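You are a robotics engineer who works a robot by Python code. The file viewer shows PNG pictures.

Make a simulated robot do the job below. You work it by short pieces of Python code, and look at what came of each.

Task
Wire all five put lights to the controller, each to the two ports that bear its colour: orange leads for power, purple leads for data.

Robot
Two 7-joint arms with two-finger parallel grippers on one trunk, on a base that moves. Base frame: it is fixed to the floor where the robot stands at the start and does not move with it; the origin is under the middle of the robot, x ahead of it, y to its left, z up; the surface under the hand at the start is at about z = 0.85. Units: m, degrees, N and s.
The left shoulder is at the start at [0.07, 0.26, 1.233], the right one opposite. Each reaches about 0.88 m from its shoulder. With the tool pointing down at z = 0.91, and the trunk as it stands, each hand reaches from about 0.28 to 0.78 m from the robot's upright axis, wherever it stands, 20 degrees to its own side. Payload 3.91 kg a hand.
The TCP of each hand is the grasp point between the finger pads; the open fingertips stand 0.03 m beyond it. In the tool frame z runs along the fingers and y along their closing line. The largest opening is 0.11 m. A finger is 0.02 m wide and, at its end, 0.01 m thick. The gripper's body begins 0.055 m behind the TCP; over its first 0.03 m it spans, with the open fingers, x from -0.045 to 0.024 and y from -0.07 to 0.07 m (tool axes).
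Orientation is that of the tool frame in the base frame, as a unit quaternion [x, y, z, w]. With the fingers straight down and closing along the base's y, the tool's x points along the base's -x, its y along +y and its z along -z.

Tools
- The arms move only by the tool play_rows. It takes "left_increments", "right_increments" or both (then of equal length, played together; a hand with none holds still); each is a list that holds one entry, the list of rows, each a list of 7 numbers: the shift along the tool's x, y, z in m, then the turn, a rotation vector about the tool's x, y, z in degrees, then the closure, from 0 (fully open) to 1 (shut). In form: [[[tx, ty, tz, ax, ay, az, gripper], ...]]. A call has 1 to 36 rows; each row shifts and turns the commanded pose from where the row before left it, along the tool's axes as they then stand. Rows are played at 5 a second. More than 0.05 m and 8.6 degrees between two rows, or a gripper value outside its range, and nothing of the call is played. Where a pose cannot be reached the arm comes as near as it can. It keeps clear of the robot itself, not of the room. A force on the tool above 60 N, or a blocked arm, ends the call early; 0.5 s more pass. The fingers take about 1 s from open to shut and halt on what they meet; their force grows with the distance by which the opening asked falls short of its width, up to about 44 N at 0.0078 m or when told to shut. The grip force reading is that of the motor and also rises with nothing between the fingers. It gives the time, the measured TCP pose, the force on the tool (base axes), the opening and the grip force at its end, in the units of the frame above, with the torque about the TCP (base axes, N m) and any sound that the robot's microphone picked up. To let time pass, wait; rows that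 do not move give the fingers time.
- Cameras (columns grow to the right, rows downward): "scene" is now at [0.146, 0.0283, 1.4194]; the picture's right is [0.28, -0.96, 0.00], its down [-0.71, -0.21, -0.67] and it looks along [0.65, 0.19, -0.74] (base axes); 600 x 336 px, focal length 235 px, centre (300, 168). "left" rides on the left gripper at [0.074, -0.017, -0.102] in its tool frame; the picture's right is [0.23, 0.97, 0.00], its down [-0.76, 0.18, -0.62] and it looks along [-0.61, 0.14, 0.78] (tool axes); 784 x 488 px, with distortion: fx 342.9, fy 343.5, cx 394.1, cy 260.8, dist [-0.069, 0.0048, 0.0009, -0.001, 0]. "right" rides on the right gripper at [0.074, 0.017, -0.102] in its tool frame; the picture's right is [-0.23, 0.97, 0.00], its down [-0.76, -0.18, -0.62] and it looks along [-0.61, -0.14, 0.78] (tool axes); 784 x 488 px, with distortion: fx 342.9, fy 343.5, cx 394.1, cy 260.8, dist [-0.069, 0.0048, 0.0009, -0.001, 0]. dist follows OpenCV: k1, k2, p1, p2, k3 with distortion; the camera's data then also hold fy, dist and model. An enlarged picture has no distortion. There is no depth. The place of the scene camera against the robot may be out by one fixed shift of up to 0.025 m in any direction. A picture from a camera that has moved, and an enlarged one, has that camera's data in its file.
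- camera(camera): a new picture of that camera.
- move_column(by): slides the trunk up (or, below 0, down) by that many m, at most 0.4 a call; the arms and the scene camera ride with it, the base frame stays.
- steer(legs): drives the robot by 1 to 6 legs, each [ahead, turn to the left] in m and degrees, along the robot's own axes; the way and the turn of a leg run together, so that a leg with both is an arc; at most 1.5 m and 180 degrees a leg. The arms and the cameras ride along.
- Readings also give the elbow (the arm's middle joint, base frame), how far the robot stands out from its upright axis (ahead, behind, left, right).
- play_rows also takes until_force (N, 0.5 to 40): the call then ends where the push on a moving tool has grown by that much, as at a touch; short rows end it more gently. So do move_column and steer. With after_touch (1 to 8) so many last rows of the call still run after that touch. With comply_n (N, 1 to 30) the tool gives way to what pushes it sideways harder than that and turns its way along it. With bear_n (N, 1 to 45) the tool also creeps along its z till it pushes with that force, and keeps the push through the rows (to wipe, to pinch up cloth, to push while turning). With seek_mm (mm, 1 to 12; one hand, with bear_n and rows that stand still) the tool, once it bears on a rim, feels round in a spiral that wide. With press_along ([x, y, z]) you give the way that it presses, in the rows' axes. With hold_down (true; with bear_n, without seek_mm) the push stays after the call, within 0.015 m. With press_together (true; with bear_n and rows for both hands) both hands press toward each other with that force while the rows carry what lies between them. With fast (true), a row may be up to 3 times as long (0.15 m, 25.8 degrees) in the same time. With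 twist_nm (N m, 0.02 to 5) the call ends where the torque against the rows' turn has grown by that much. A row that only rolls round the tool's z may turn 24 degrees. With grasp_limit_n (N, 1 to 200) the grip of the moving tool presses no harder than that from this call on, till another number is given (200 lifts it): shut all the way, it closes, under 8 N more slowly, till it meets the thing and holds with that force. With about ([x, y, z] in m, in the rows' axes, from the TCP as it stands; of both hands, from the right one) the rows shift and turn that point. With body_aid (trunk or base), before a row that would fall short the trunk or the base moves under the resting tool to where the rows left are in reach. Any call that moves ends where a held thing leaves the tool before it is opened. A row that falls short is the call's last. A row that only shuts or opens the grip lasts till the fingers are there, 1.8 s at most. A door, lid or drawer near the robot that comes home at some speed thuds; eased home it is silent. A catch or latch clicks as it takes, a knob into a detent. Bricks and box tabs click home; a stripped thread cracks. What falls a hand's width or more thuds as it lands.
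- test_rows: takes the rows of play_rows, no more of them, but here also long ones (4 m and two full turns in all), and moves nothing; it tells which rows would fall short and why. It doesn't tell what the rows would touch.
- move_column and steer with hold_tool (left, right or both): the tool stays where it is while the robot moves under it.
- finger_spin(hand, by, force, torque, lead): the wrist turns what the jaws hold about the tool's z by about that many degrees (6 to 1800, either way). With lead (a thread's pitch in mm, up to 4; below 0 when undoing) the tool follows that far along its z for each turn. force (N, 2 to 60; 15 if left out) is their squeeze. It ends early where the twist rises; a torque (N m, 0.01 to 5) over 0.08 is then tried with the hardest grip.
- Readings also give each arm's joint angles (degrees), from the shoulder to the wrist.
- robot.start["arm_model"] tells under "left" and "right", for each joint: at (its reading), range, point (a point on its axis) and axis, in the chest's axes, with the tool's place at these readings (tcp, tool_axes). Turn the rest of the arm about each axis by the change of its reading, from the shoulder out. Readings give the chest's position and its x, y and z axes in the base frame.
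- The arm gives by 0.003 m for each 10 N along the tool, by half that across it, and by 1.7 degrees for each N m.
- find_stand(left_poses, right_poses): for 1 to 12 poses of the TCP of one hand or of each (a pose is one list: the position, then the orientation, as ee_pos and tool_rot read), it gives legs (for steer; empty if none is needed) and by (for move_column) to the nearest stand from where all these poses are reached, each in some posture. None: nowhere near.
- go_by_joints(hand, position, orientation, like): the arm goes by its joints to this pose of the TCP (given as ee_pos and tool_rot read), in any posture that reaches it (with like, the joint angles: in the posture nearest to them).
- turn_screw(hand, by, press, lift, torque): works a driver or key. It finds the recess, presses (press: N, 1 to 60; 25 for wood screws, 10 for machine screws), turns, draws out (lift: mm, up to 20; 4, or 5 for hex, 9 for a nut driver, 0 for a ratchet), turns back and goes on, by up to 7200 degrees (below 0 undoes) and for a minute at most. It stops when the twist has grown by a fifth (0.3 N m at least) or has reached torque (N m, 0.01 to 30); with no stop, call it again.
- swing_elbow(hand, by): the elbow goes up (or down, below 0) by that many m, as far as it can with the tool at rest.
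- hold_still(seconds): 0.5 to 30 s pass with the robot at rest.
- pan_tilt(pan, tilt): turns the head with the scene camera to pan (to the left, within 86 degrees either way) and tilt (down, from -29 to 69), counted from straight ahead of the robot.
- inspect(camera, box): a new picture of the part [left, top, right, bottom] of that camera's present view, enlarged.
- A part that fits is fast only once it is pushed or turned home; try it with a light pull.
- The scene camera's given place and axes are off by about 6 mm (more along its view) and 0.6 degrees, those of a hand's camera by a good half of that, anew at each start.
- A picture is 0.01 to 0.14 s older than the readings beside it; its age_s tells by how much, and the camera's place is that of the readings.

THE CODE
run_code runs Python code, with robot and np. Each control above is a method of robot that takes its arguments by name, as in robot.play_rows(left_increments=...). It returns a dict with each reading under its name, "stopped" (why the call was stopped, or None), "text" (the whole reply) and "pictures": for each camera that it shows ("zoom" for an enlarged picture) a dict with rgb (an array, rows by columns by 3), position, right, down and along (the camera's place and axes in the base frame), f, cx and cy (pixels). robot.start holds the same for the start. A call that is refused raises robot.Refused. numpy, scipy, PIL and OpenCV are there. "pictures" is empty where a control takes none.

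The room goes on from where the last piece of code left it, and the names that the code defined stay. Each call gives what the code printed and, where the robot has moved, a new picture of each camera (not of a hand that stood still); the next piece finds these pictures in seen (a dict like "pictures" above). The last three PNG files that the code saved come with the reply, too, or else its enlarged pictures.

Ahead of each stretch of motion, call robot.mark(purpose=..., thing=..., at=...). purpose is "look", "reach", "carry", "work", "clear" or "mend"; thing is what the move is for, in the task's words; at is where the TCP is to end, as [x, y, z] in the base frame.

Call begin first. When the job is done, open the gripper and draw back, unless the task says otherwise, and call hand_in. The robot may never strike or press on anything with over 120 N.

Request:
begin()

```text
The code runs in /workdir/runs/start0.
clock: 0.0
left_ee_pos: [0.5408, 0.3626, 1.2971]
left_tool_rot: [0.0, 1.0, 0.0, 0.001]
left_force: [-0.3, 1.2, 0.5]
left_torque: [0.01, -0.01, -0.01]
left_finger_gap: 0.11
left_finger_force: 0.0
left_joint angles: [146.9, 21.3, -146.7, 73.8, -83.6, 56.1, 118.3]
left_elbow: [0.2887, 0.3825, 1.5208]
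right_ee_pos: [0.4548, -0.0482, 1.2159]
right_tool_rot: [0.0, 1.0, -0.001, 0.0]
right_force: [0.1, -0.4, -0.2]
right_torque: [0.06, -0.01, 0.0]
right_finger_gap: 0.1101
right_finger_force: 0.1
right_joint angles: [141.4, 5.2, -115.9, 101.6, -58.7, 46.1, -172.5]
right_elbow: [0.3164, -0.2693, 1.5229]
trunk travel left (down, up): [-0.743, 0.197]
robot x, y, heading: [0.001, 0.0011, -0.1]
stands out: [0.592, 0.284, 0.462, 0.336]
chest position: [0.0, -0.0002, 1.2329]
chest axes: [[1.0, 0.0, -0.0002], [0.0, 1.0, -0.0001], [0.0002, 0.0001, 1.0]]
head pan, tilt: [16.4, 47.7]
at 0 s; pictures: scene, right, left
```

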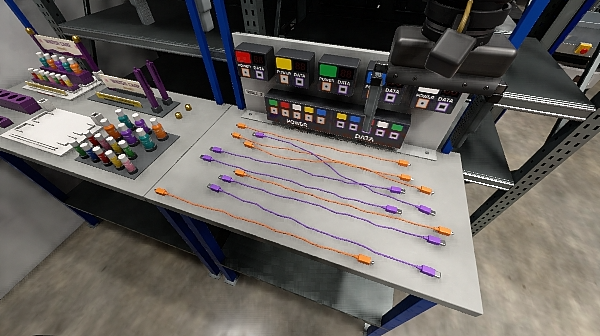

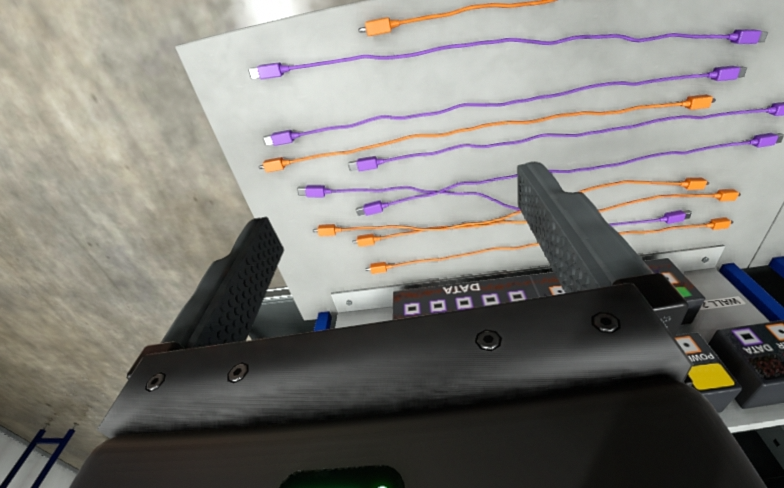

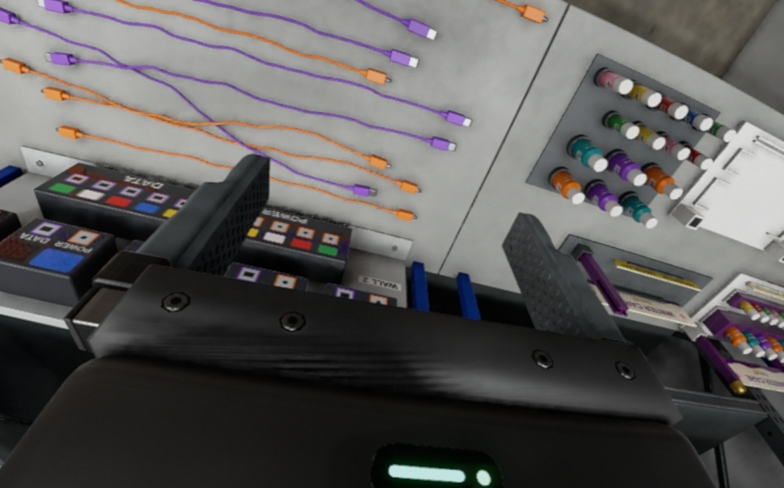

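```python
import numpy as np, json
from PIL import Image
print(robot.start.keys())
for k,v in robot.start.items():
    if k not in ('pictures','text'): print(k, v)
for c,p in robot.start['pictures'].items():
    print(c,{k:(v if k!='rgb' else v.shape) for k,v in p.items()})
r=robot.inspect(camera='scene',box=[225,30,375,150])
print(r['text'])
print({k:(v if k!='rgb' else v.shape) for k,v in r['pictures']['zoom'].items()})
r=robot.inspect(camera='scene',box=[330,50,480,170])
r=robot.inspect(camera='scene',box=[140,110,300,230])
```

```text
dict_keys(['stopped', 'text', 'clock', 'left_ee_pos', 'left_tool_rot', 'left_force', 'left_torque', 'left_finger_gap', 'left_finger_force', 'left_joint angles', 'left_elbow', 'right_ee_pos', 'right_tool_rot', 'right_force', 'right_torque', 'right_finger_gap', 'right_finger_force', 'right_joint angles', 'right_elbow', 'trunk travel left (down, up)', 'robot x, y, heading', 'stands out', 'chest position', 'chest axes', 'head pan, tilt', 'pictures', 'arm_model'])
stopped None
clock 0.0
left_ee_pos [0.5408, 0.3626, 1.2971]
left_tool_rot [0.0, 1.0, 0.0, 0.001]
left_force [-0.3, 1.2, 0.5]
left_torque [0.01, -0.01, -0.01]
left_finger_gap 0.11
left_finger_force 0.0
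left_joint angles [146.9, 21.3, -146.7, 73.8, -83.6, 56.1, 118.3]
left_elbow [0.2887, 0.3825, 1.5208]
right_ee_pos [0.4548, -0.0482, 1.2159]
right_tool_rot [0.0, 1.0, -0.001, 0.0]
right_force [0.1, -0.4, -0.2]
right_torque [0.06, -0.01, 0.0]
right_finger_gap 0.1101
right_finger_force 0.1
right_joint angles [141.4, 5.2, -115.9, 101.6, -58.7, 46.1, -172.5]
right_elbow [0.3164, -0.2693, 1.5229]
trunk travel left (down, up) [-0.743, 0.197]
robot x, y, heading [0.001, 0.0011, -0.1]
stands out [0.592, 0.284, 0.462, 0.336]
chest position [0.0, -0.0002, 1.2329]
chest axes [[1.0, 0.0, -0.0002], [0.0, 1.0, -0.0001], [0.0002, 0.0001, 1.0]]
head pan, tilt [16.4, 47.7]
arm_model {'left': {'at': [146.87, 21.27, -146.68, 73.77, -83.65, 56.09, 118.28], 'range': [[-66.0, 170.0], [-23.0, 147.0], [-147.0, 147.0], [2.0, 144.0], [-84.0, 84.0], [-115.0, 115.0], [-172.0, 172.0]], 'point': [[0.0698, 0.1876, 0.0001], [0.0698, 0.26, 0.0001], [0.1276, 0.3012, 0.0887], [0.2876, 0.3814, 0.2865], [0.5089, 0.3061, 0.2983], [0.5395, 0.3627, 0.255], [0.5396, 0.3627, 0.2]], 'axis': [[0.0, -1.0, -0.0001], [-0.8375, -0.0001, 0.5465], [-0.5092, -0.3627, -0.7805], [0.2944, 0.7787, -0.554], [-0.263, -0.4913, -0.8303], [-0.8806, 0.4739, -0.0015], [-0.0017, 0.0001, 1.0]], 'slides': [False, False, False, False, False, False, False], 'tcp': [0.5398, 0.3627, 0.065], 'tool_axes': [[-1.0, 0.0001, -0.0017], [0.0001, 1.0, -0.0001], [0.0017, -0.0001, -1.0]]}, 'right': {'at': [141.39, 5.19, -115.87, 101.55, -58.66, 46.1, -172.46], 'range': [[-66.0, 170.0], [-23.0, 147.0], [-147.0, 147.0], [2.0, 144.0], [-84.0, 84.0], [-115.0, 115.0], [-172.0, 172.0]], 'point': [[0.0698, -0.1879, 0.0001], [0.0698, -0.2603, 0.0001], [0.1403, -0.2706, 0.0884], [0.317, -0.2667, 0.2881], [0.3985, -0.056, 0.2269], [0.4539, -0.0486, 0.1731], [0.454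, -0.0486, 0.1181]], 'axis': [[0.0, -1.0, -0.0001], [0.7816, 0.0001, -0.6238], [0.6213, -0.0905, 0.7784], [-0.6786, 0.4346, 0.5922], [0.6872, 0.0908, 0.7208], [-0.1314, 0.9913, 0.0004], [0.0003, 0.0004, -1.0]], 'slides': [False, False, False, False, False, False, False], 'tcp': [0.454, -0.0485, -0.0169], 'tool_axes': [[-1.0, -0.0001, -0.0003], [-0.0001, 1.0, 0.0004], [0.0003, 0.0004, -1.0]]}}
scene {'position': array([0.146 , 0.0283, 1.4194]), 'right': array([ 2.818e-01, -9.595e-01,  1.000e-04]), 'down': array([-0.7103, -0.2087, -0.6723]), 'along': array([ 0.645 ,  0.1894, -0.7403]), 'f': 235.2, 'cx': 300.0, 'cy': 168.0, 'age_s': 0.043, 'rgb': (336, 600, 3)}
right {'position': array([ 0.3821, -0.0315,  1.3179]), 'right': array([ 2.267e-01,  9.740e-01, -6.000e-04]), 'down': array([ 0.762 , -0.177 ,  0.6229]), 'along': array([ 0.6065, -0.1417, -0.7824]), 'f': 342.9, 'cx': 394.1, 'cy': 260.8, 'fy': 343.5, 'dist': array([-0.069 ,  0.0048,  0.0009, -0.001 ,  0.    ]), 'model': 'radial', 'age_s': 0.024, 'rgb': (488, 784, 3)}
left {'position': array([0.4661, 0.3449, 1.3983]), 'right': array([-2.271e-01,  9.739e-01, -7.000e-04]), 'down': array([0.7609, 0.1779, 0.6241]), 'along': array([ 0.6079,  0.1411, -0.7814]), 'f': 342.9, 'cx': 394.1, 'cy': 260.8, 'fy': 343.5, 'dist': array([-0.069 ,  0.0048,  0.0009, -0.001 ,  0.    ]), 'model': 'radial', 'age_s': 0.028, 'rgb': (488, 784, 3)}
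2.80 times; it has an f, cx and cy of its own
{'position': array([0.146 , 0.0283, 1.4194]), 'right': array([ 2.818e-01, -9.595e-01,  1.000e-04]), 'down': array([-0.7103, -0.2087, -0.6723]), 'along': array([ 0.645 ,  0.1894, -0.7403]), 'f': 658.6, 'cx': 300.0, 'cy': 386.4, 'age_s': 0.043, 'rgb': (336, 600, 3)}
at 0 s; pictures: 002_zoom.png, 003_zoom.png, 004_zoom.png
```

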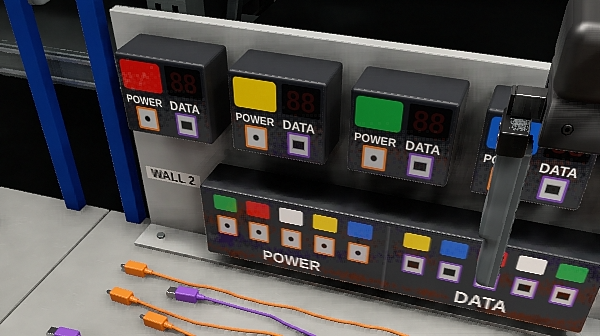

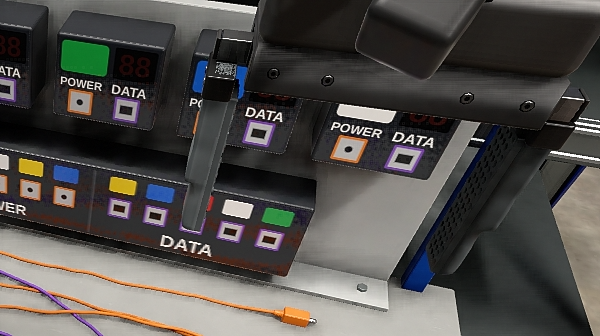

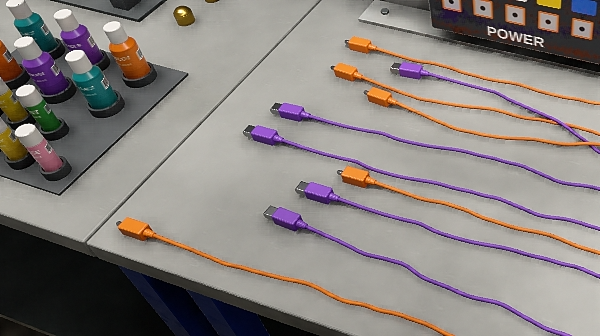

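```python
import cv2, os
from scipy.spatial.transform import Rotation as Rot
np.set_printoptions(precision=4,suppress=True,linewidth=150)
def save(name,rgb):
    Image.fromarray(np.asarray(rgb).astype(np.uint8)).save(name); return name
def zoom(cam,box):
    r=robot.inspect(camera=cam,box=[float(b) for b in box]); return r['pictures']['zoom']
def mosaic(cam,box,s=6):
    W,H=(600,336) if cam=='scene' else (784,488)
    w,h=W/s,H/s
    tiles=[]
    x=box[0]
    while x<box[2]:
        y=box[1]
        while y<box[3]:
            xx=min(x,W-w); yy=min(y,H-h)
            tiles.append(zoom(cam,[xx,yy,xx+w,yy+h]))
            y+=h*0.96
        x+=w*0.96
    return tiles
t=mosaic('scene',[225,30,330,90])
for p in t: print(p['f'],p['cx'],p['cy'],p['rgb'].shape, p['along'])
print(os.listdir('.'))
```

```text
1411.3 450.0 828.0 (336, 600, 3) [ 0.645   0.1894 -0.7403]
1411.3 450.0 505.2 (336, 600, 3) [ 0.645   0.1894 -0.7403]
1411.3 -126.0 828.0 (336, 600, 3) [ 0.645   0.1894 -0.7403]
1411.3 -126.0 505.2 (336, 600, 3) [ 0.645   0.1894 -0.7403]
['now.json', '.link', '.new', '.mark', '.shown', 'printed.txt', 'pics']
at 0 s; pictures: 006_zoom.png, 007_zoom.png, 008_zoom.png
```

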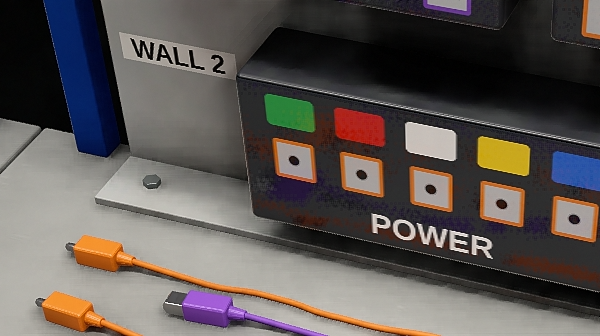

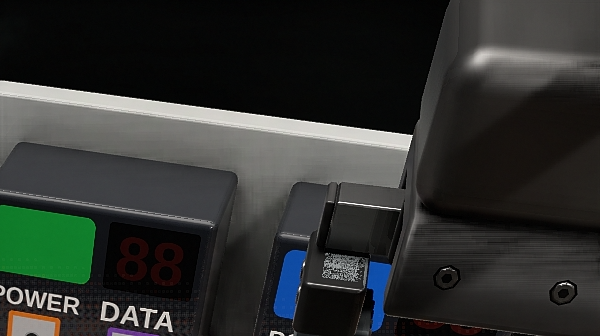

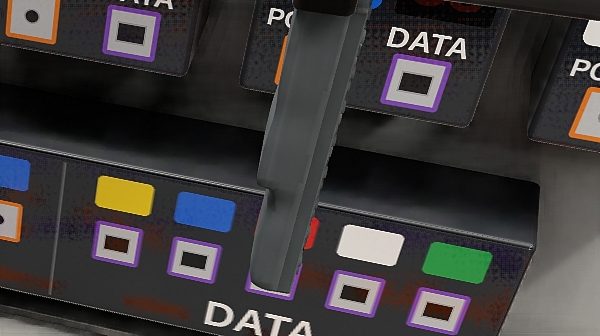

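```python
def proj(p,P):
    P=np.asarray(P,float); d=P-p['position']
    X=d@p['right'];Y=d@p['down'];Z=d@p['along']
    x=X/Z;y=Y/Z
    if p.get('dist') is not None:
        k1,k2,p1,p2,k3=p['dist']; r2=x*x+y*y
        rad=1+k1*r2+k2*r2*r2+k3*r2**3
        x,y=x*rad+2*p1*x*y+p2*(r2+2*x*x), y*rad+p1*(r2+2*y*y)+2*p2*x*y
    return np.stack([p['cx']+p['f']*x,p['cy']+p.get('fy',p['f'])*y],-1)
def ray(p,uv):
    u,v=uv
    x=(u-p['cx'])/p['f']; y=(v-p['cy'])/p.get('fy',p['f'])
    if p.get('dist') is not None:
        x,y=cv2.undistortPoints(np.array([[[u,v]]],float),np.array([[p['f'],0,p['cx']],[0,p['fy'],p['cy']],[0,0,1]]),np.array(p['dist']))[0,0]
    d=p['along']+x*p['right']+y*p['down']
    return d/np.linalg.norm(d)
def hit(p,uv,val,ax=2):
    d=ray(p,uv); return p['position']+d*(val-p['position'][ax])/d[ax]
def tri(obs):
    A=np.zeros((3,3));b=np.zeros(3)
    for p,uv in obs:
        d=ray(p,uv);M=np.eye(3)-np.outer(d,d);A+=M;b+=M@p['position']
    X=np.linalg.solve(A,b)
    return X,[np.round(proj(p,X)-np.array(uv),1) for p,uv in obs]
def stitch(cam,box,s=6):
    tiles=mosaic(cam,box,s)
    f=tiles[0]['f']
    x0=min(-t['cx'] for t in tiles); y0=min(-t['cy'] for t in tiles)
    x1=max(-t['cx']+t['rgb'].shape[1] for t in tiles); y1=max(-t['cy']+t['rgb'].shape[0] for t in tiles)
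    W=int(round(x1-x0));H=int(round(y1-y0))
    big=np.zeros((H,W,3),np.uint8)
    for t in tiles:
        # rotation-free tiles
        M=np.array([[f/t['f'],0,-t['cx']*f/t['f']-x0],[0,f/t['f'],-t['cy']*f/t['f']-y0]])
        w=cv2.warpAffine(t['rgb'],M,(W,H),flags=cv2.INTER_LINEAR)
        m=cv2.warpAffine(np.ones(t['rgb'].shape[:2],np.float32),M,(W,H),flags=cv2.INTER_LINEAR)>0.999
        big[m]=w[m]
    p={k:tiles[0][k] for k in ('position','right','down','along')}
    p.update(f=f,cx=-x0,cy=-y0,rgb=big)
    return p,tiles
S0,_=stitch('scene',[135,25,495,320])
print(S0['rgb'].shape)
save('S0.png',S0['rgb'])
zr=zoom('right',[240,160,440,290]); print({k:(v if k!='rgb' else v.shape) for k,v in zr.items()})
```

```text
(1866, 2328, 3)
{'position': array([ 0.3821, -0.0315,  1.3179]), 'right': array([ 0.2267,  0.974 , -0.0006]), 'down': array([ 0.762 , -0.177 ,  0.6229]), 'along': array([ 0.6065, -0.1417, -0.7824]), 'f': 1266.0, 'cx': 596.5, 'cy': 379.3, 'age_s': 0.024, 'rgb': (488, 784, 3)}
at 0 s; pictures: none, as the robot has not moved
```

View /workdir/runs/start0/S0.png

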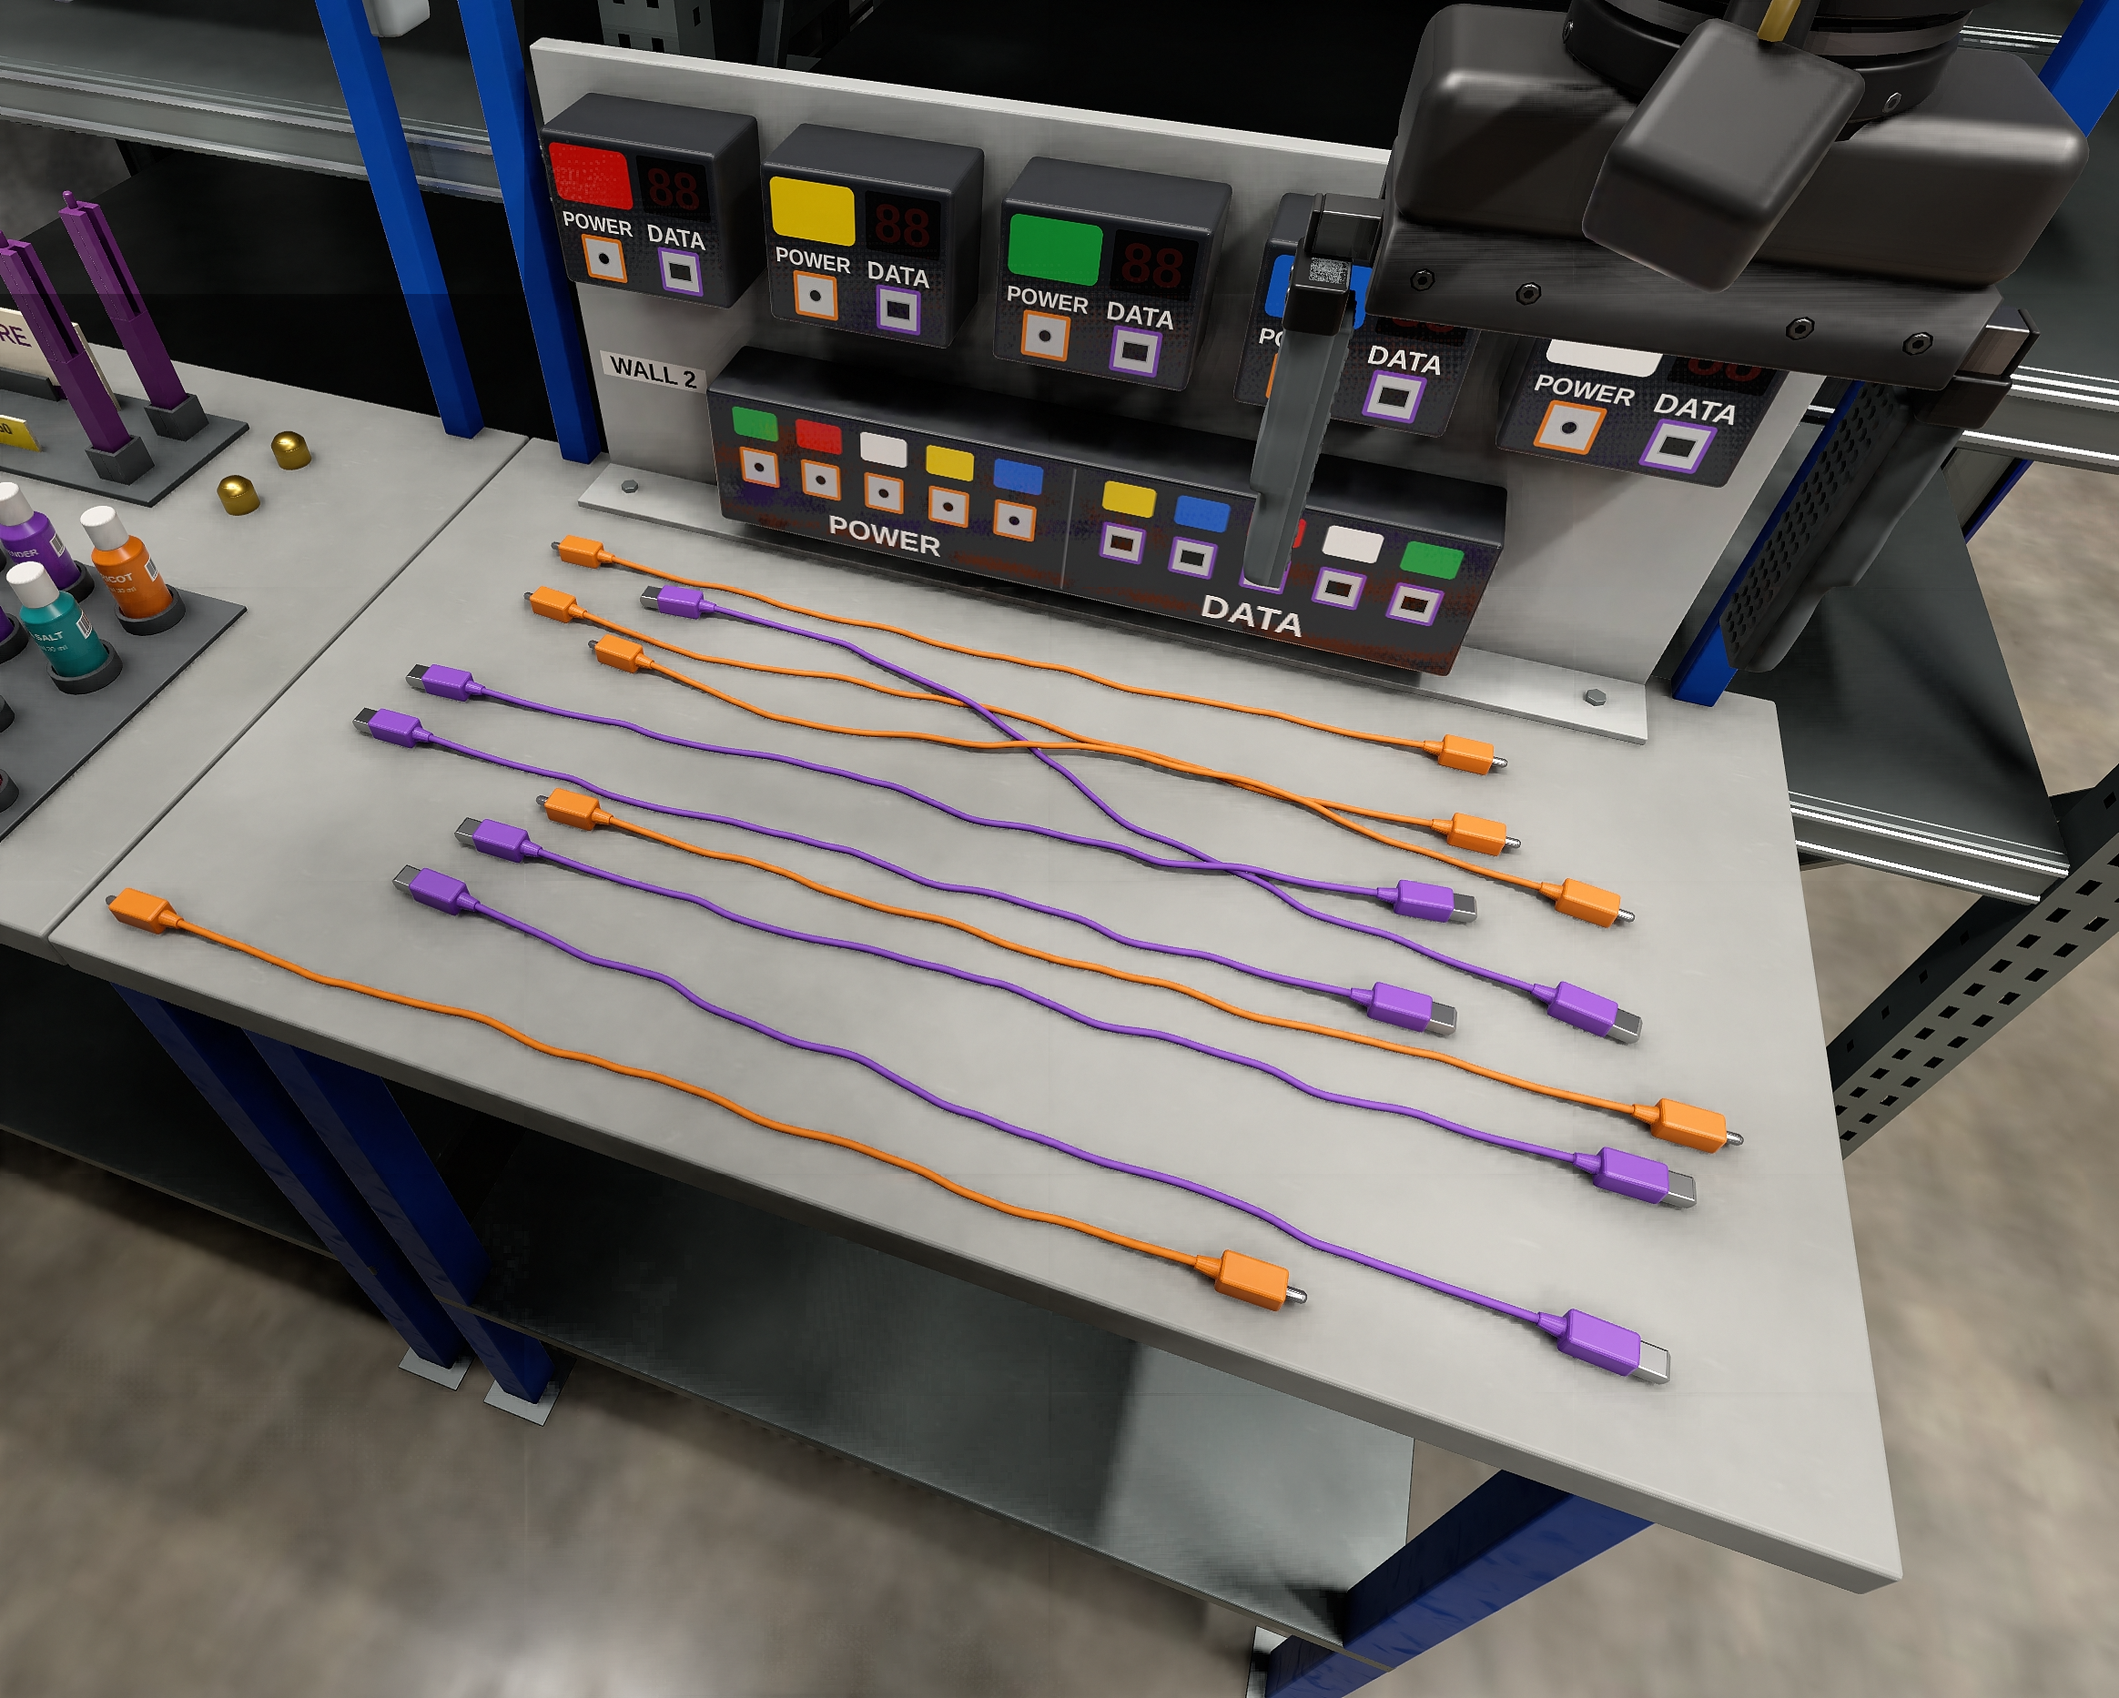

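```python
R0,tr=stitch('right',[200,0,784,420],s=4)
L0,tl=stitch('left',[0,0,620,330],s=4)
print(R0['rgb'].shape,L0['rgb'].shape,[round(t['f']) for t in tr])
save('R0.png',R0['rgb']);save('L0.png',L0['rgb'])
```

```text
(1806, 2215, 3) (1365, 2832, 3) [1206, 1317, 1337, 1269, 1202, 1315, 1333, 1265, 1034, 1123, 1146, 1094, 1022, 1105, 1129, 1076]
at 0 s; pictures: none, as the robot has not moved
```

View /workdir/runs/start0/R0.png

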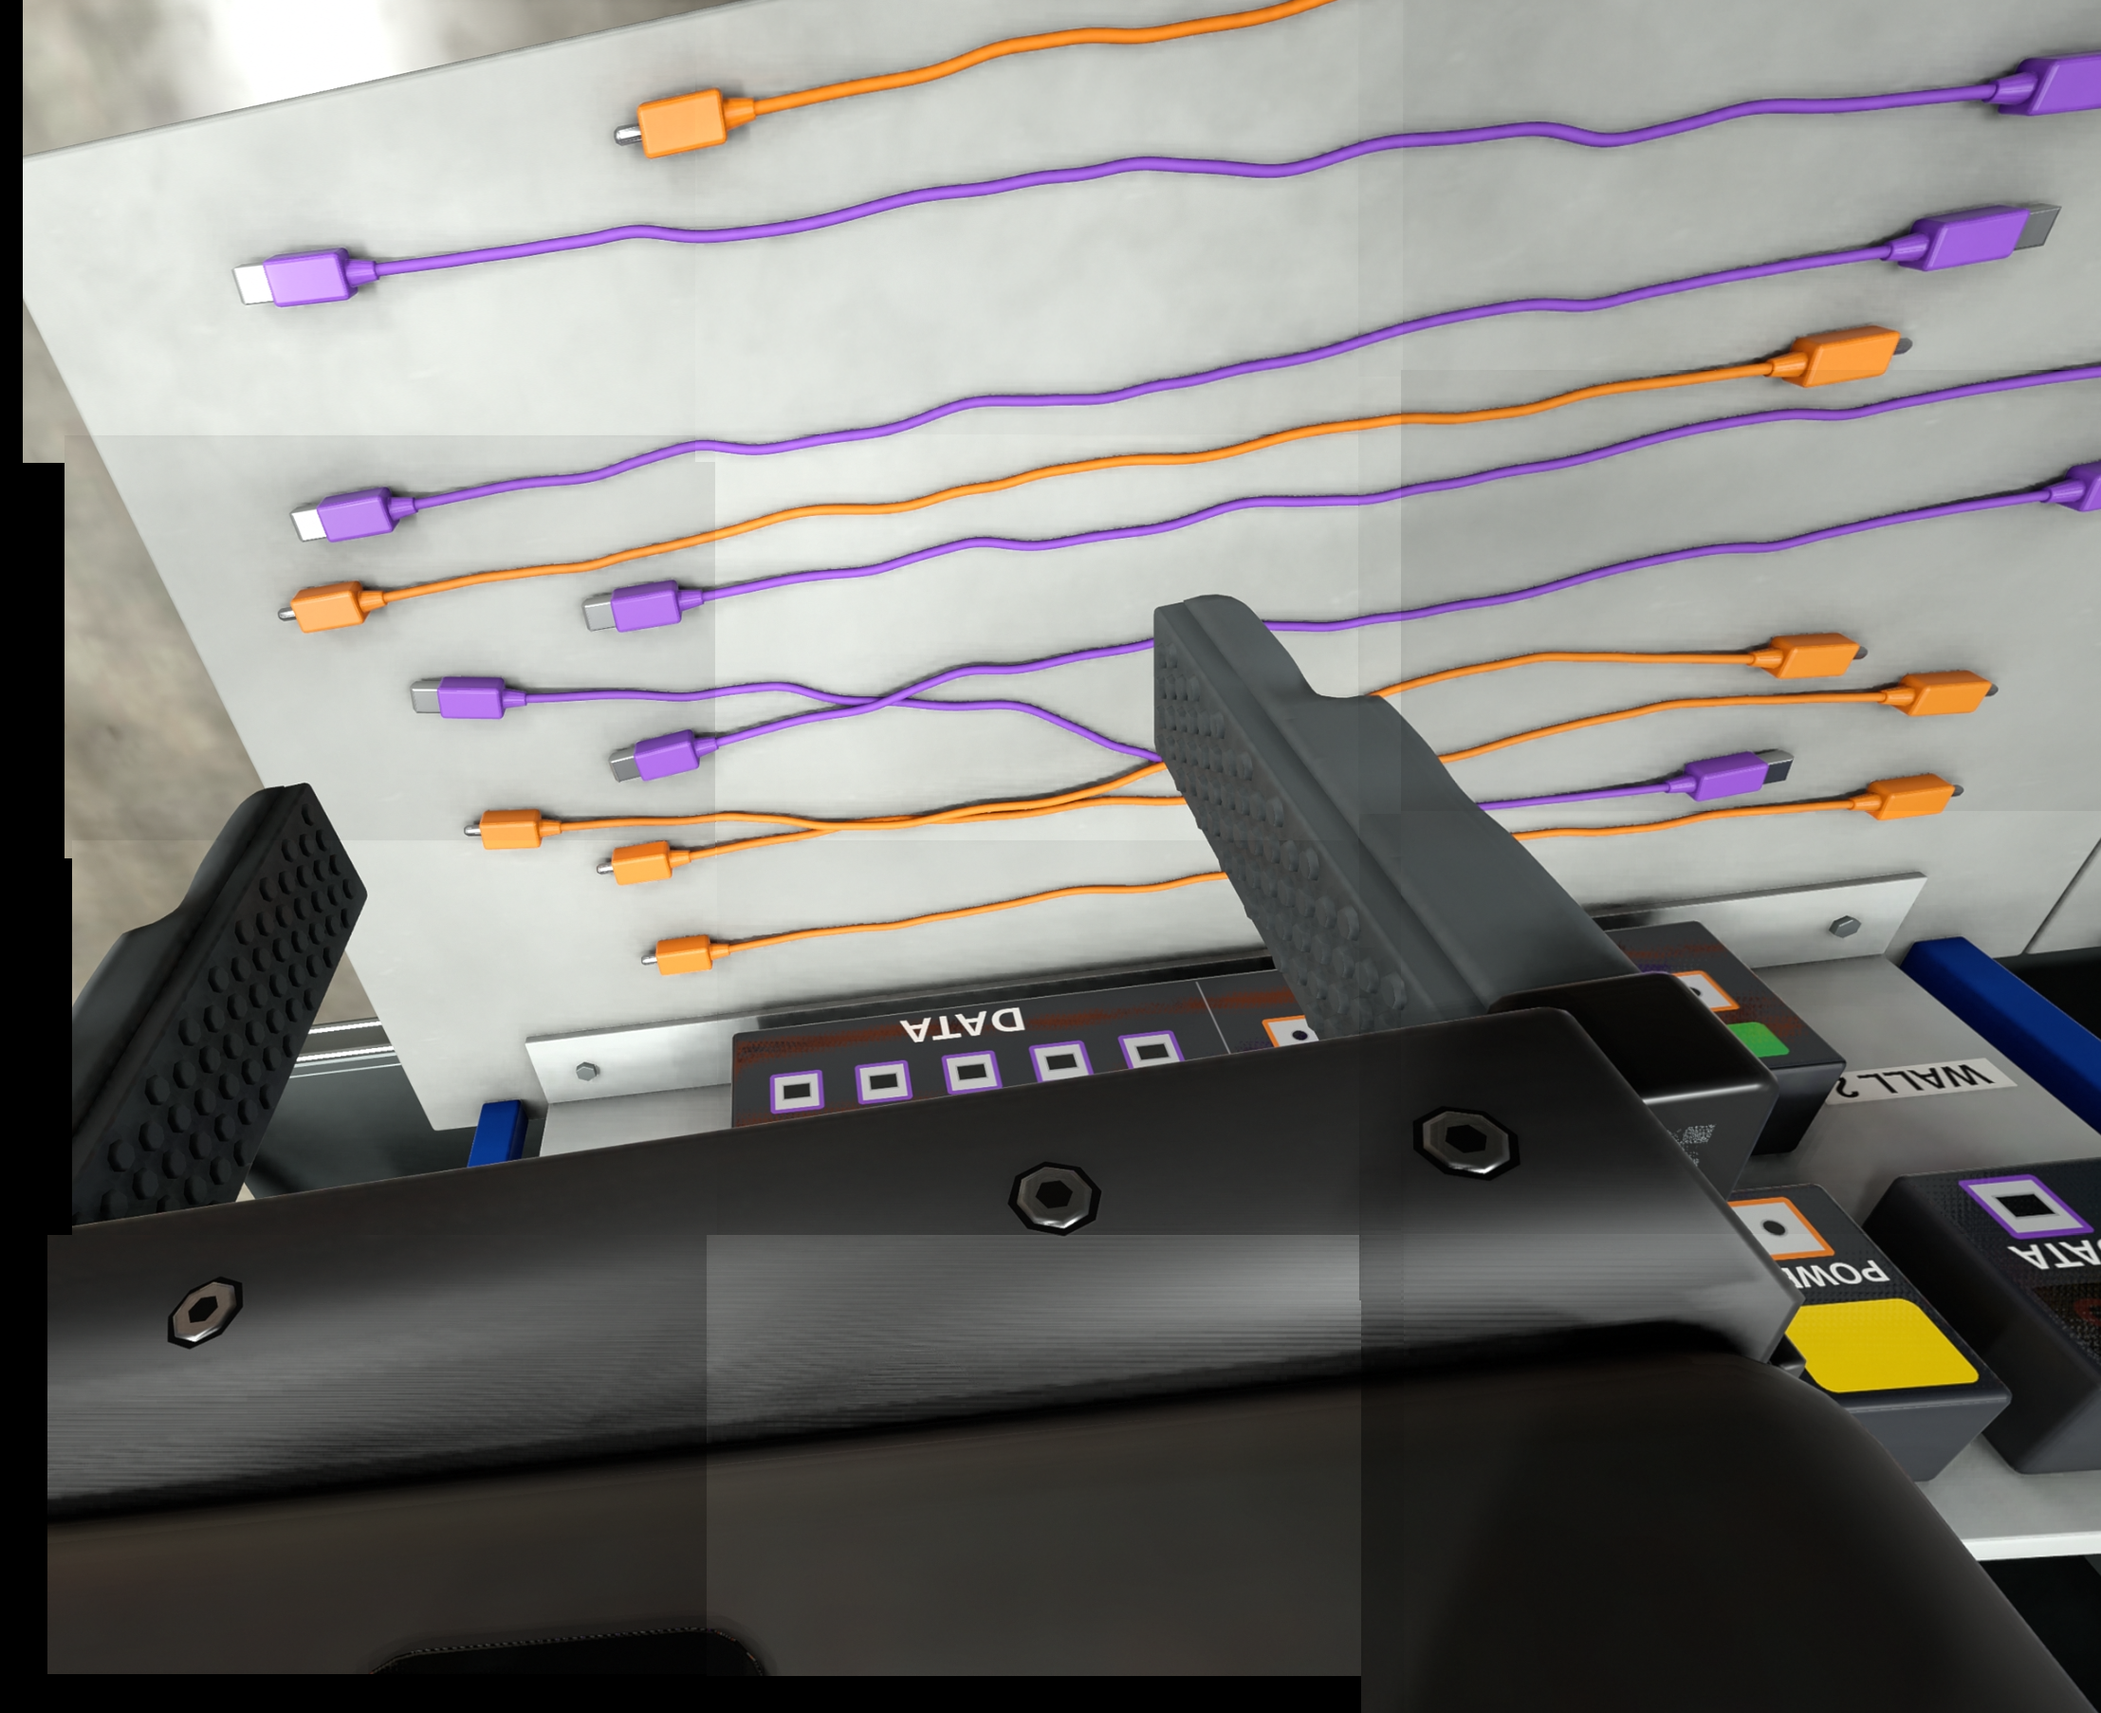

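View /workdir/runs/start0/L0.png

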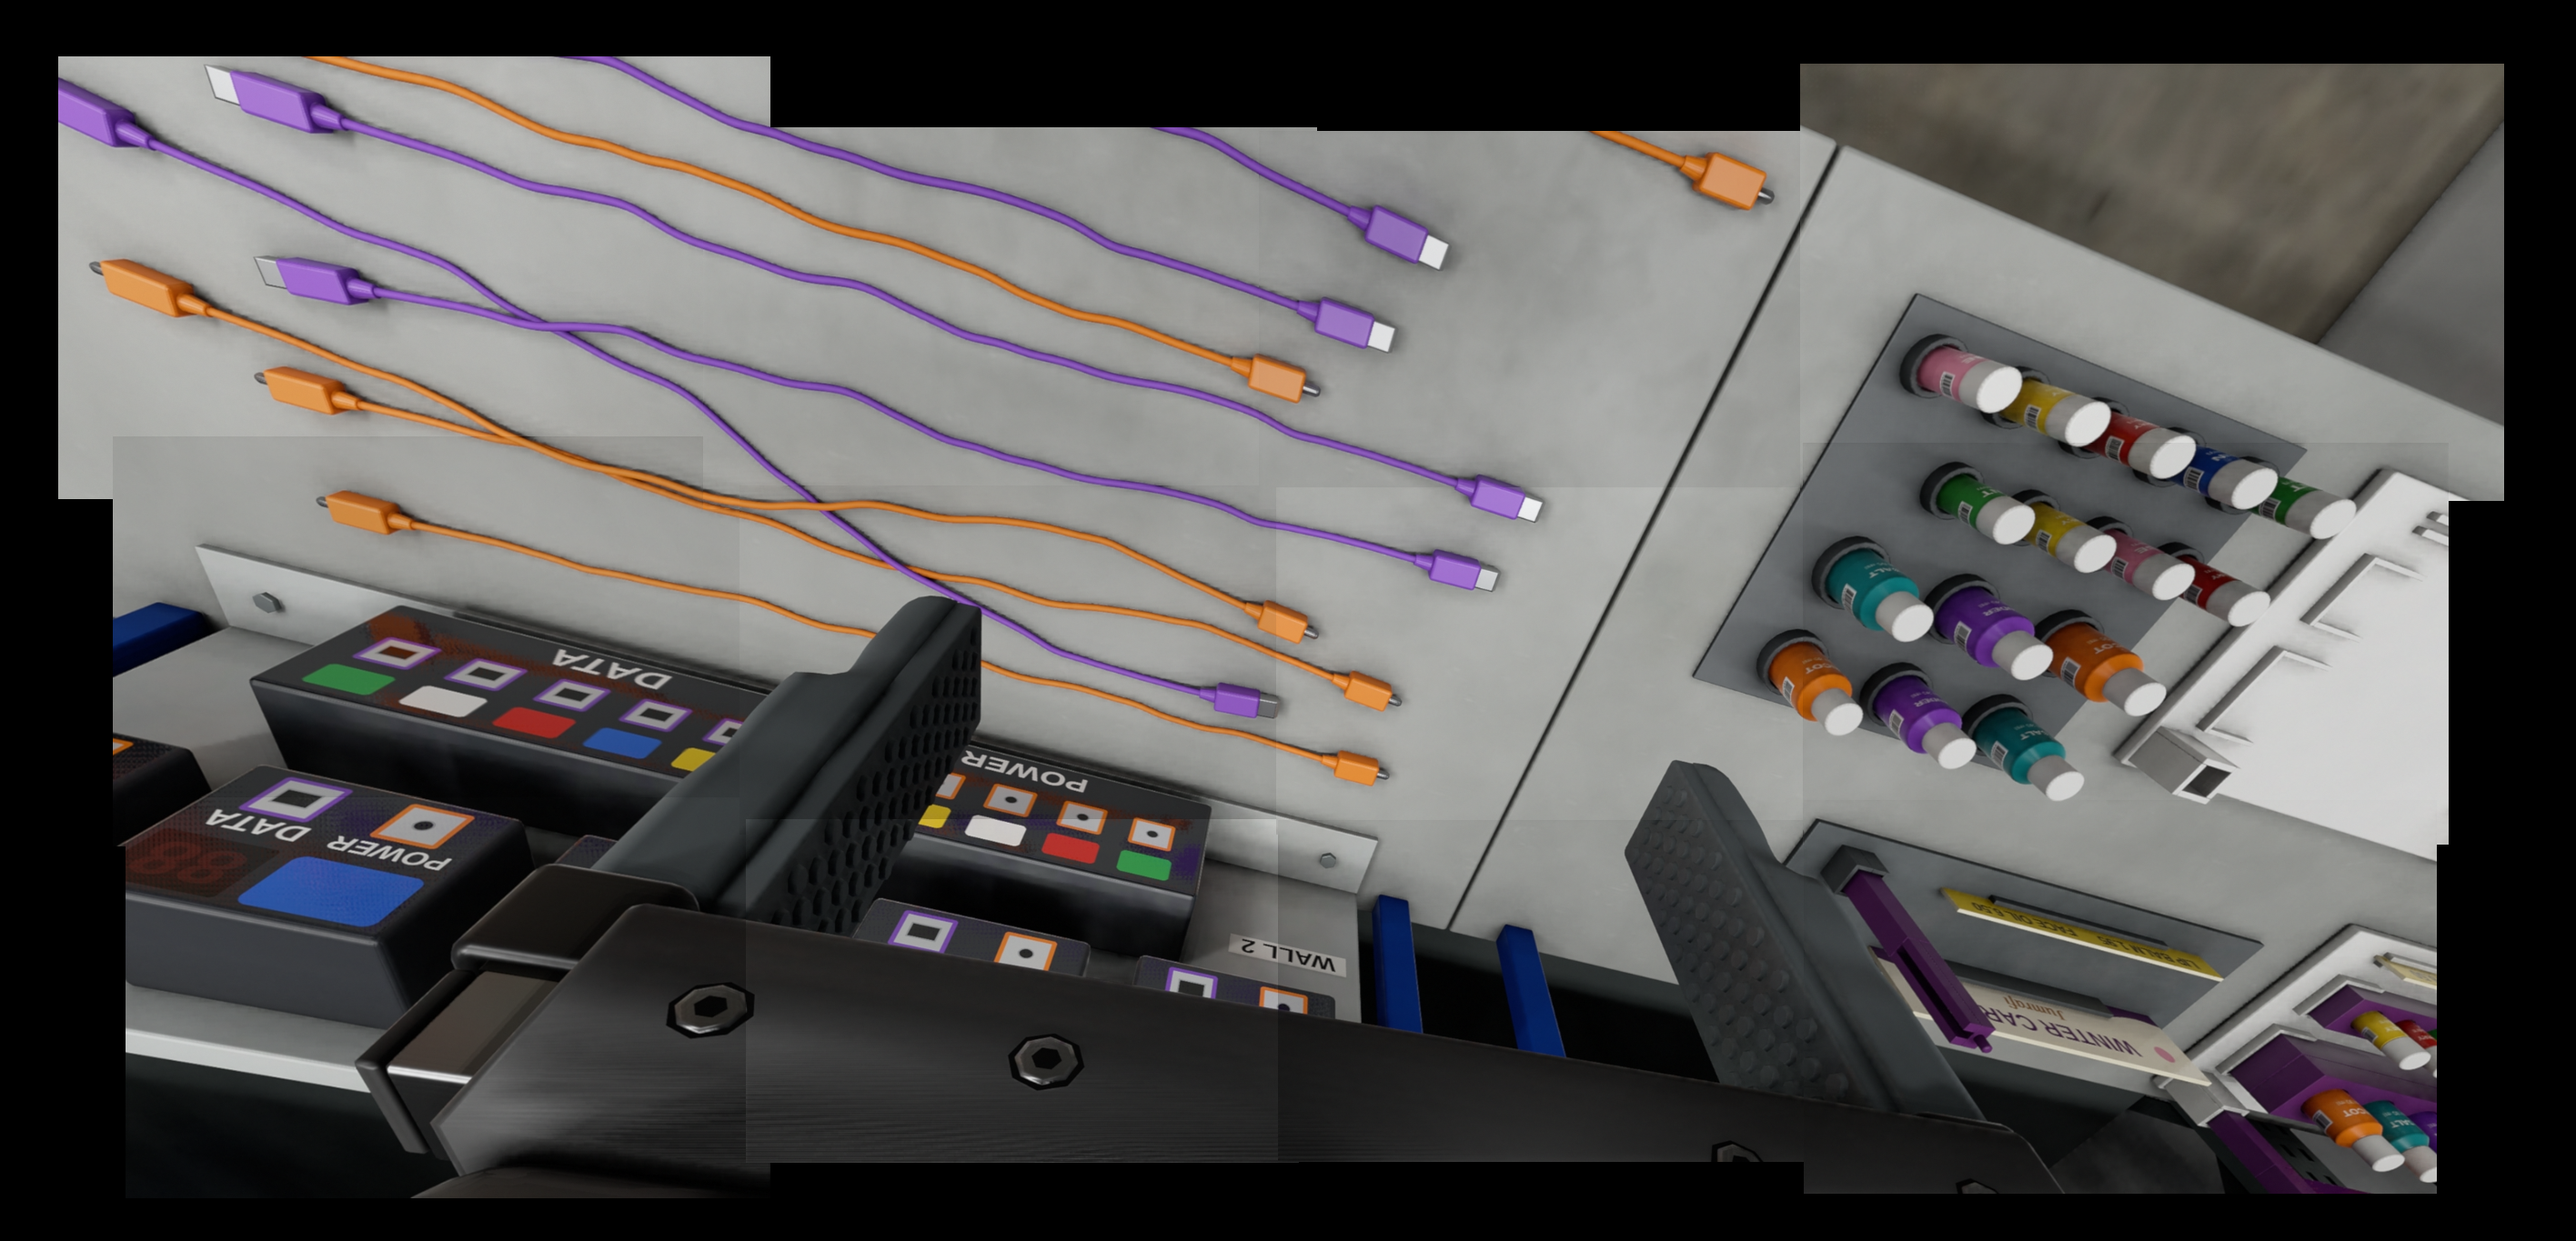

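```python
sc={'S':2328/2156,'R':2215/2129,'L':2832/2576}
cams={'S':S0,'R':R0,'L':L0}
F={
'boltR':dict(S=(1623,709),R=(594,1085),L=(266,602)),
'boltL':dict(S=(640,494),R=(1869,939),L=(1327,860)),
'cD_green':dict(S=(1440,614),R=(807,1106),L=(397,655)),
'cD_white':dict(S=(1361,597),R=(894,1097),L=(484,676)),
'cD_red':dict(R=(984,1086),L=(571,696)),
'cD_blue':dict(S=(1213,568),R=(1075,1076),L=(655,716)),
'cD_yellow':dict(S=(1141,552),R=(1166,1065)),
'cP_blue':dict(S=(1032,529),R=(1317,1049)),
'cP_green':dict(S=(772,475),R=(1717,1005),L=(1152,834)),
'cP_red':dict(S=(835,488),L=(1083,817)),
'cP_white':dict(S=(899,501),L=(1011,800)),
'lP_red':dict(S=(614,262),L=(1284,1008)),
'lD_red':dict(S=(692,277),R=(2050,1222),L=(1191,990)),
'lP_yellow':dict(S=(829,300),R=(1797,1243),L=(1026,954)),
'lD_yellow':dict(S=(914,315),L=(923,933)),
'lD_blue':dict(S=(1417,404),L=(295,801)),
'footR':dict(S=(1675,752),R=(533,1053),L=(197,546)),
'footL':dict(S=(588,513),R=(1952,886),L=(1378,841)),
'tipO1R':dict(S=(1533,776),R=(651,973),L=(317,502)),
'tipO2R':dict(S=(1547,858),R=(605,881),L=(255,378)),
'tipO3R':dict(S=(1663,933),R=(471,842),L=(90,267)),
'tipO1L':dict(S=(561,555),R=(1989,801),L=(1389,775)),
'tipO2L':dict(S=(533,607),R=(2024,699),L=(1401,702)),
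'tipO3L':dict(S=(599,656),R=(1892,661),L=(1318,634)),
'tipO4L':dict(S=(546,815),R=(1937,349),L=(1320,392)),
'tipO4R':dict(S=(1773,1160),R=(282,623)),
'tipO5R':dict(S=(1329,1320),R=(623,137)),
'tipO5L':dict(S=(108,916),L=(1774,198)),
}
for k,o in F.items():
    X,res=tri([(cams[c],np.array(uv)*sc[c]) for c,uv in o.items()])
    print(k,X,list(o),res)
```

```text
boltR [ 0.8174 -0.221   0.8593] ['S', 'R', 'L'] [array([-7.3,  7.3]), array([-0.5,  1. ]), array([-8.9,  5.4])]
boltL [0.8537 0.4369 0.8647] ['S', 'R', 'L'] [array([11.1,  3.2]), array([15.6, -7. ]), array([2.2, 4.3])]
cD_green [ 0.7913 -0.0959  0.9259] ['S', 'R', 'L'] [array([-4.6,  7.5]), array([1.6, 0.5]), array([-8.3,  5.8])]
cD_white [ 0.7929 -0.0523  0.9274] ['S', 'R', 'L'] [array([-1.4,  7.2]), array([ 4.4, -0.2]), array([-6.9,  5.7])]
cD_red [ 0.7967 -0.0106  0.9227] ['R', 'L'] [array([ 0.6, -4.9]), array([-2.6,  3.6])]
cD_blue [0.7978 0.0337 0.9269] ['S', 'R', 'L'] [array([0.6, 5.8]), array([ 5.3, -1.7]), array([-4.9,  5.5])]
cD_yellow [0.8101 0.0775 0.9212] ['S', 'R'] [array([2.8, 4.7]), array([5.8, 4. ])]
cP_blue [0.8212 0.1491 0.9159] ['S', 'R'] [array([1.9, 4.5]), array([5.1, 4.1])]
cP_green [0.8119 0.3165 0.9304] ['S', 'R', 'L'] [array([8.2, 4.1]), array([13.7, -5.8]), array([0.1, 5.3])]
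cP_red [0.8005 0.275  0.9384] ['S', 'L'] [array([-1.1,  1. ]), array([-1.2,  1. ])]
cP_white [0.7994 0.2328 0.9372] ['S', 'L'] [array([-1.7,  1.7]), array([-2. ,  1.7])]
lP_red [0.7959 0.3999 1.0705] ['S', 'L'] [array([-0.4,  0.2]), array([-0.4,  0.3])]
lD_red [0.816  0.3552 1.0538] ['S', 'R', 'L'] [array([12.2,  8.3]), array([25.2, -5.3]), array([0.9, 8.6])]
lP_yellow [0.8106 0.2706 1.0536] ['S', 'R', 'L'] [array([ 9.2, 10.1]), array([21.3, -2.6]), array([-1.7,  9.3])]
lD_yellow [0.7973 0.2229 1.0616] ['S', 'L'] [array([-3.3,  4.2]), array([-4.5,  4.5])]
lD_blue [ 0.7907 -0.0472  1.0541] ['S', 'L'] [array([-6.5,  8.8]), array([-11.5,   8.4])]
footR [ 0.7916 -0.2492  0.8546] ['S', 'R', 'L'] [array([-9.7,  8.3]), array([-1.8,  3.1]), array([-9.5,  4.6])]
footL [0.833  0.4697 0.8578] ['S', 'R', 'L'] [array([10.7,  0.8]), array([12.5, -7.8]), array([3.4, 2.9])]
tipO1R [ 0.7468 -0.168   0.8574] ['S', 'R', 'L'] [array([-6.8,  5.4]), array([-1.3,  0.4]), array([-7.4,  4.6])]
tipO2R [ 0.6859 -0.1744  0.8559] ['S', 'R', 'L'] [array([-7.7,  4.6]), array([-2.3, -0.5]), array([-7.7,  5.1])]
tipO3R [ 0.6503 -0.2313  0.8547] ['S', 'R', 'L'] [array([-10.5,   4.4]), array([-4.7, -0.4]), array([-8.4,  5.4])]
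tipO1L [0.7773 0.4617 0.8628] ['S', 'R', 'L'] [array([11.6,  1. ]), array([ 15.1, -11.1]), array([3. , 4.5])]
tipO2L [0.7241 0.4554 0.8615] ['S', 'R', 'L'] [array([12.4, -0.4]), array([ 14.7, -12.6]), array([4.2, 3.8])]
tipO3L [0.6927 0.394  0.8606] ['S', 'R', 'L'] [array([10.6, -0.7]), array([ 12.6, -12.1]), array([3.2, 4. ])]
tipO4L [0.565  0.367  0.8569] ['S', 'R', 'L'] [array([11.4, -3.5]), array([ 10.4, -15.4]), array([5.7, 2.6])]
tipO4R [ 0.5313 -0.2717  0.8514] ['S', 'R'] [array([-10.6,  -0.8]), array([-9.6,  2.8])]
tipO5R [ 0.4019 -0.0815  0.8438] ['S', 'R'] [array([-6.1, -2.7]), array([-7.7,  0. ])]
tipO5L [0.4332 0.5562 0.8574] ['S', 'L'] [array([16.8, -2.9]), array([ 18.4, -11. ])]
at 0 s; pictures: none, as the robot has not moved
```

```python
import time
from scipy.optimize import least_squares
def adj(p,d):
    # d: shift (3, camera axes), rotvec (3, camera axes)
    B=np.stack([p['right'],p['down'],p['along']],1)
    U,_,Vt=np.linalg.svd(B);B=U@Vt
    Bn=B@Rot.from_rotvec(d[3:6]).as_matrix()
    q=dict(p); q['position']=p['position']+B@d[:3]; q['right'],q['down'],q['along']=Bn.T
    return q
names=list(F)
X0=np.array([tri([(cams[c],np.array(uv)*sc[c]) for c,uv in F[k].items()])[0] for k in names])
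def resid(v):
    D={'S':v[0:6],'R':v[6:12],'L':v[12:18]}
    X=v[18:].reshape(-1,3); r=[]
    cc={c:adj(cams[c],D[c]) for c in D}
    for i,k in enumerate(names):
        for c,uv in F[k].items():
            r+=list((proj(cc[c],X[i])-np.array(uv)*sc[c])/(3.0 if k.startswith('tip') else 1.2))
    r+=list(D['S'][:3]/0.015)+list(D['S'][3:]/np.radians(0.5))
    for c in 'RL': r+=list(D[c][:3]/0.003)+list(D[c][3:]/np.radians(0.3))
    for pre in ('tip','c','l','bolt','foot'):
        z=np.array([X[i,2] for i,k in enumerate(names) if k.startswith(pre)])
        r+=list((z-z.mean())/0.0005)
    P=np.array([X[i] for i,k in enumerate(names) if k[0]=='c'])
    return np.array(r)
sol=least_squares(resid,np.r_[np.zeros(18),X0.ravel()])
v=sol.x;print(sol.cost)
for i,c in enumerate('SRL'): print(c,v[6*i:6*i+3],np.degrees(v[6*i+3:6*i+6]))
X=v[18:].reshape(-1,3)
CAL={'scene':v[0:6].copy(),'right':v[6:12].copy(),'left':v[12:18].copy()}
for k,x in zip(names,X): print(k,x)
```

```text
16.083360691615063
S [0.0044 0.0019 0.018 ] [-0.1425  0.1226  0.3524]
R [-0.     -0.0021  0.0001] [-0.0759 -0.2579 -0.3381]
L [-0.0006  0.002  -0.0009] [-0.0268  0.059  -0.0808]
boltR [ 0.8223 -0.2257  0.8511]
boltL [0.8633 0.438  0.8512]
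cD_green [ 0.7955 -0.0994  0.9187]
cD_white [ 0.7979 -0.0562  0.9191]
cD_red [ 0.8002 -0.0129  0.919 ]
cD_blue [0.8027 0.0304 0.9188]
cD_yellow [0.805  0.0734 0.9189]
cP_blue [0.8094 0.1421 0.919 ]
cP_green [0.8195 0.3158 0.9192]
cP_red [0.8171 0.2723 0.9189]
cP_white [0.8146 0.229  0.9189]
lP_red [0.8254 0.4051 1.0448]
lD_red [0.8231 0.3545 1.0445]
lP_yellow [0.8171 0.269  1.0446]
lD_yellow [0.8144 0.2184 1.0447]
lD_blue [ 0.7972 -0.0531  1.0448]
footR [ 0.7964 -0.2542  0.8464]
footL [0.8405 0.4703 0.8462]
tipO1R [ 0.7504 -0.1719  0.8503]
tipO2R [ 0.6883 -0.1775  0.8502]
tipO3R [ 0.6519 -0.2337  0.8502]
tipO1L [0.7851 0.4627 0.8503]
tipO2L [0.7303 0.4556 0.8503]
tipO3L [0.698  0.3933 0.8503]
tipO4L [0.5676 0.3643 0.8502]
tipO4R [ 0.5301 -0.2707  0.8502]
tipO5R [ 0.4005 -0.0814  0.8503]
tipO5L [0.4387 0.5539 0.8502]
at 0 s; pictures: none, as the robot has not moved
```

```python
S0c=adj(S0,CAL['scene']);R0c=adj(R0,CAL['right']);L0c=adj(L0,CAL['left'])
def ortho(p,o,ex,ey,W,H,res):
    u,v=np.meshgrid(np.arange(W),np.arange(H))
    P=np.asarray(o)+u[...,None]*res*np.asarray(ex)+v[...,None]*res*np.asarray(ey)
    uv=proj(p,P).astype(np.float32)
    return cv2.remap(p['rgb'],uv[...,0],uv[...,1],cv2.INTER_CUBIC)
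def top(p,z=0.85,x1=0.9,x0=0.3,y1=0.62,y0=-0.38,res=0.0005,grid=0.05):
    im=ortho(p,[x1,y1,z],[0,-1,0],[-1,0,0],int((y1-y0)/res),int((x1-x0)/res),res).copy()
    if grid:
        for y in np.arange(np.ceil(y0/grid)*grid,y1,grid):
            u=int(round((y1-y)/res)); cv2.line(im,(u,0),(u,12),(255,0,0),1); cv2.putText(im,'%.2f'%y,(u-18,26),0,0.45,(255,0,0),1)
            for x in np.arange(np.ceil(x0/grid)*grid,x1,grid):
                cv2.circle(im,(u,int(round((x1-x)/res))),1,(255,0,0),-1)
        for x in np.arange(np.ceil(x0/grid)*grid,x1,grid):
            w=int(round((x1-x)/res)); cv2.putText(im,'%.2f'%x,(2,w+4),0,0.45,(255,0,0),1)
    return im
save('top0.png',top(S0c))
yaw=np.radians(-3.45)
WN=np.array([np.cos(yaw),np.sin(yaw),0]); WY=np.array([-np.sin(yaw),np.cos(yaw),0])
for k,x in zip(names,X):
    if k[0] in 'cl': print(k,round(x@WN,4),round(x@WY,4),round(x[2],4))
save('wall0.png',ortho(S0c,WN*0.7995+WY*0.55+[0,0,1.17],-WY,[0,0,-1],2000,850,0.0004))
```

```text
cD_green 0.8001 -0.0514 0.9187
cD_white 0.7999 -0.0081 0.9191
cD_red 0.7995 0.0353 0.919
cD_blue 0.7994 0.0787 0.9188
cD_yellow 0.7991 0.1218 0.9189
cP_blue 0.7994 0.1906 0.919
cP_green 0.7991 0.3646 0.9192
cP_red 0.7992 0.321 0.9189
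cP_white 0.7993 0.2776 0.9189
lP_red 0.7995 0.454 1.0448
lD_red 0.8003 0.4034 1.0445
lP_yellow 0.7994 0.3177 1.0446
lD_yellow 0.7998 0.267 1.0447
lD_blue 0.799 -0.005 1.0448
at 0 s; pictures: top0.png, wall0.png
```

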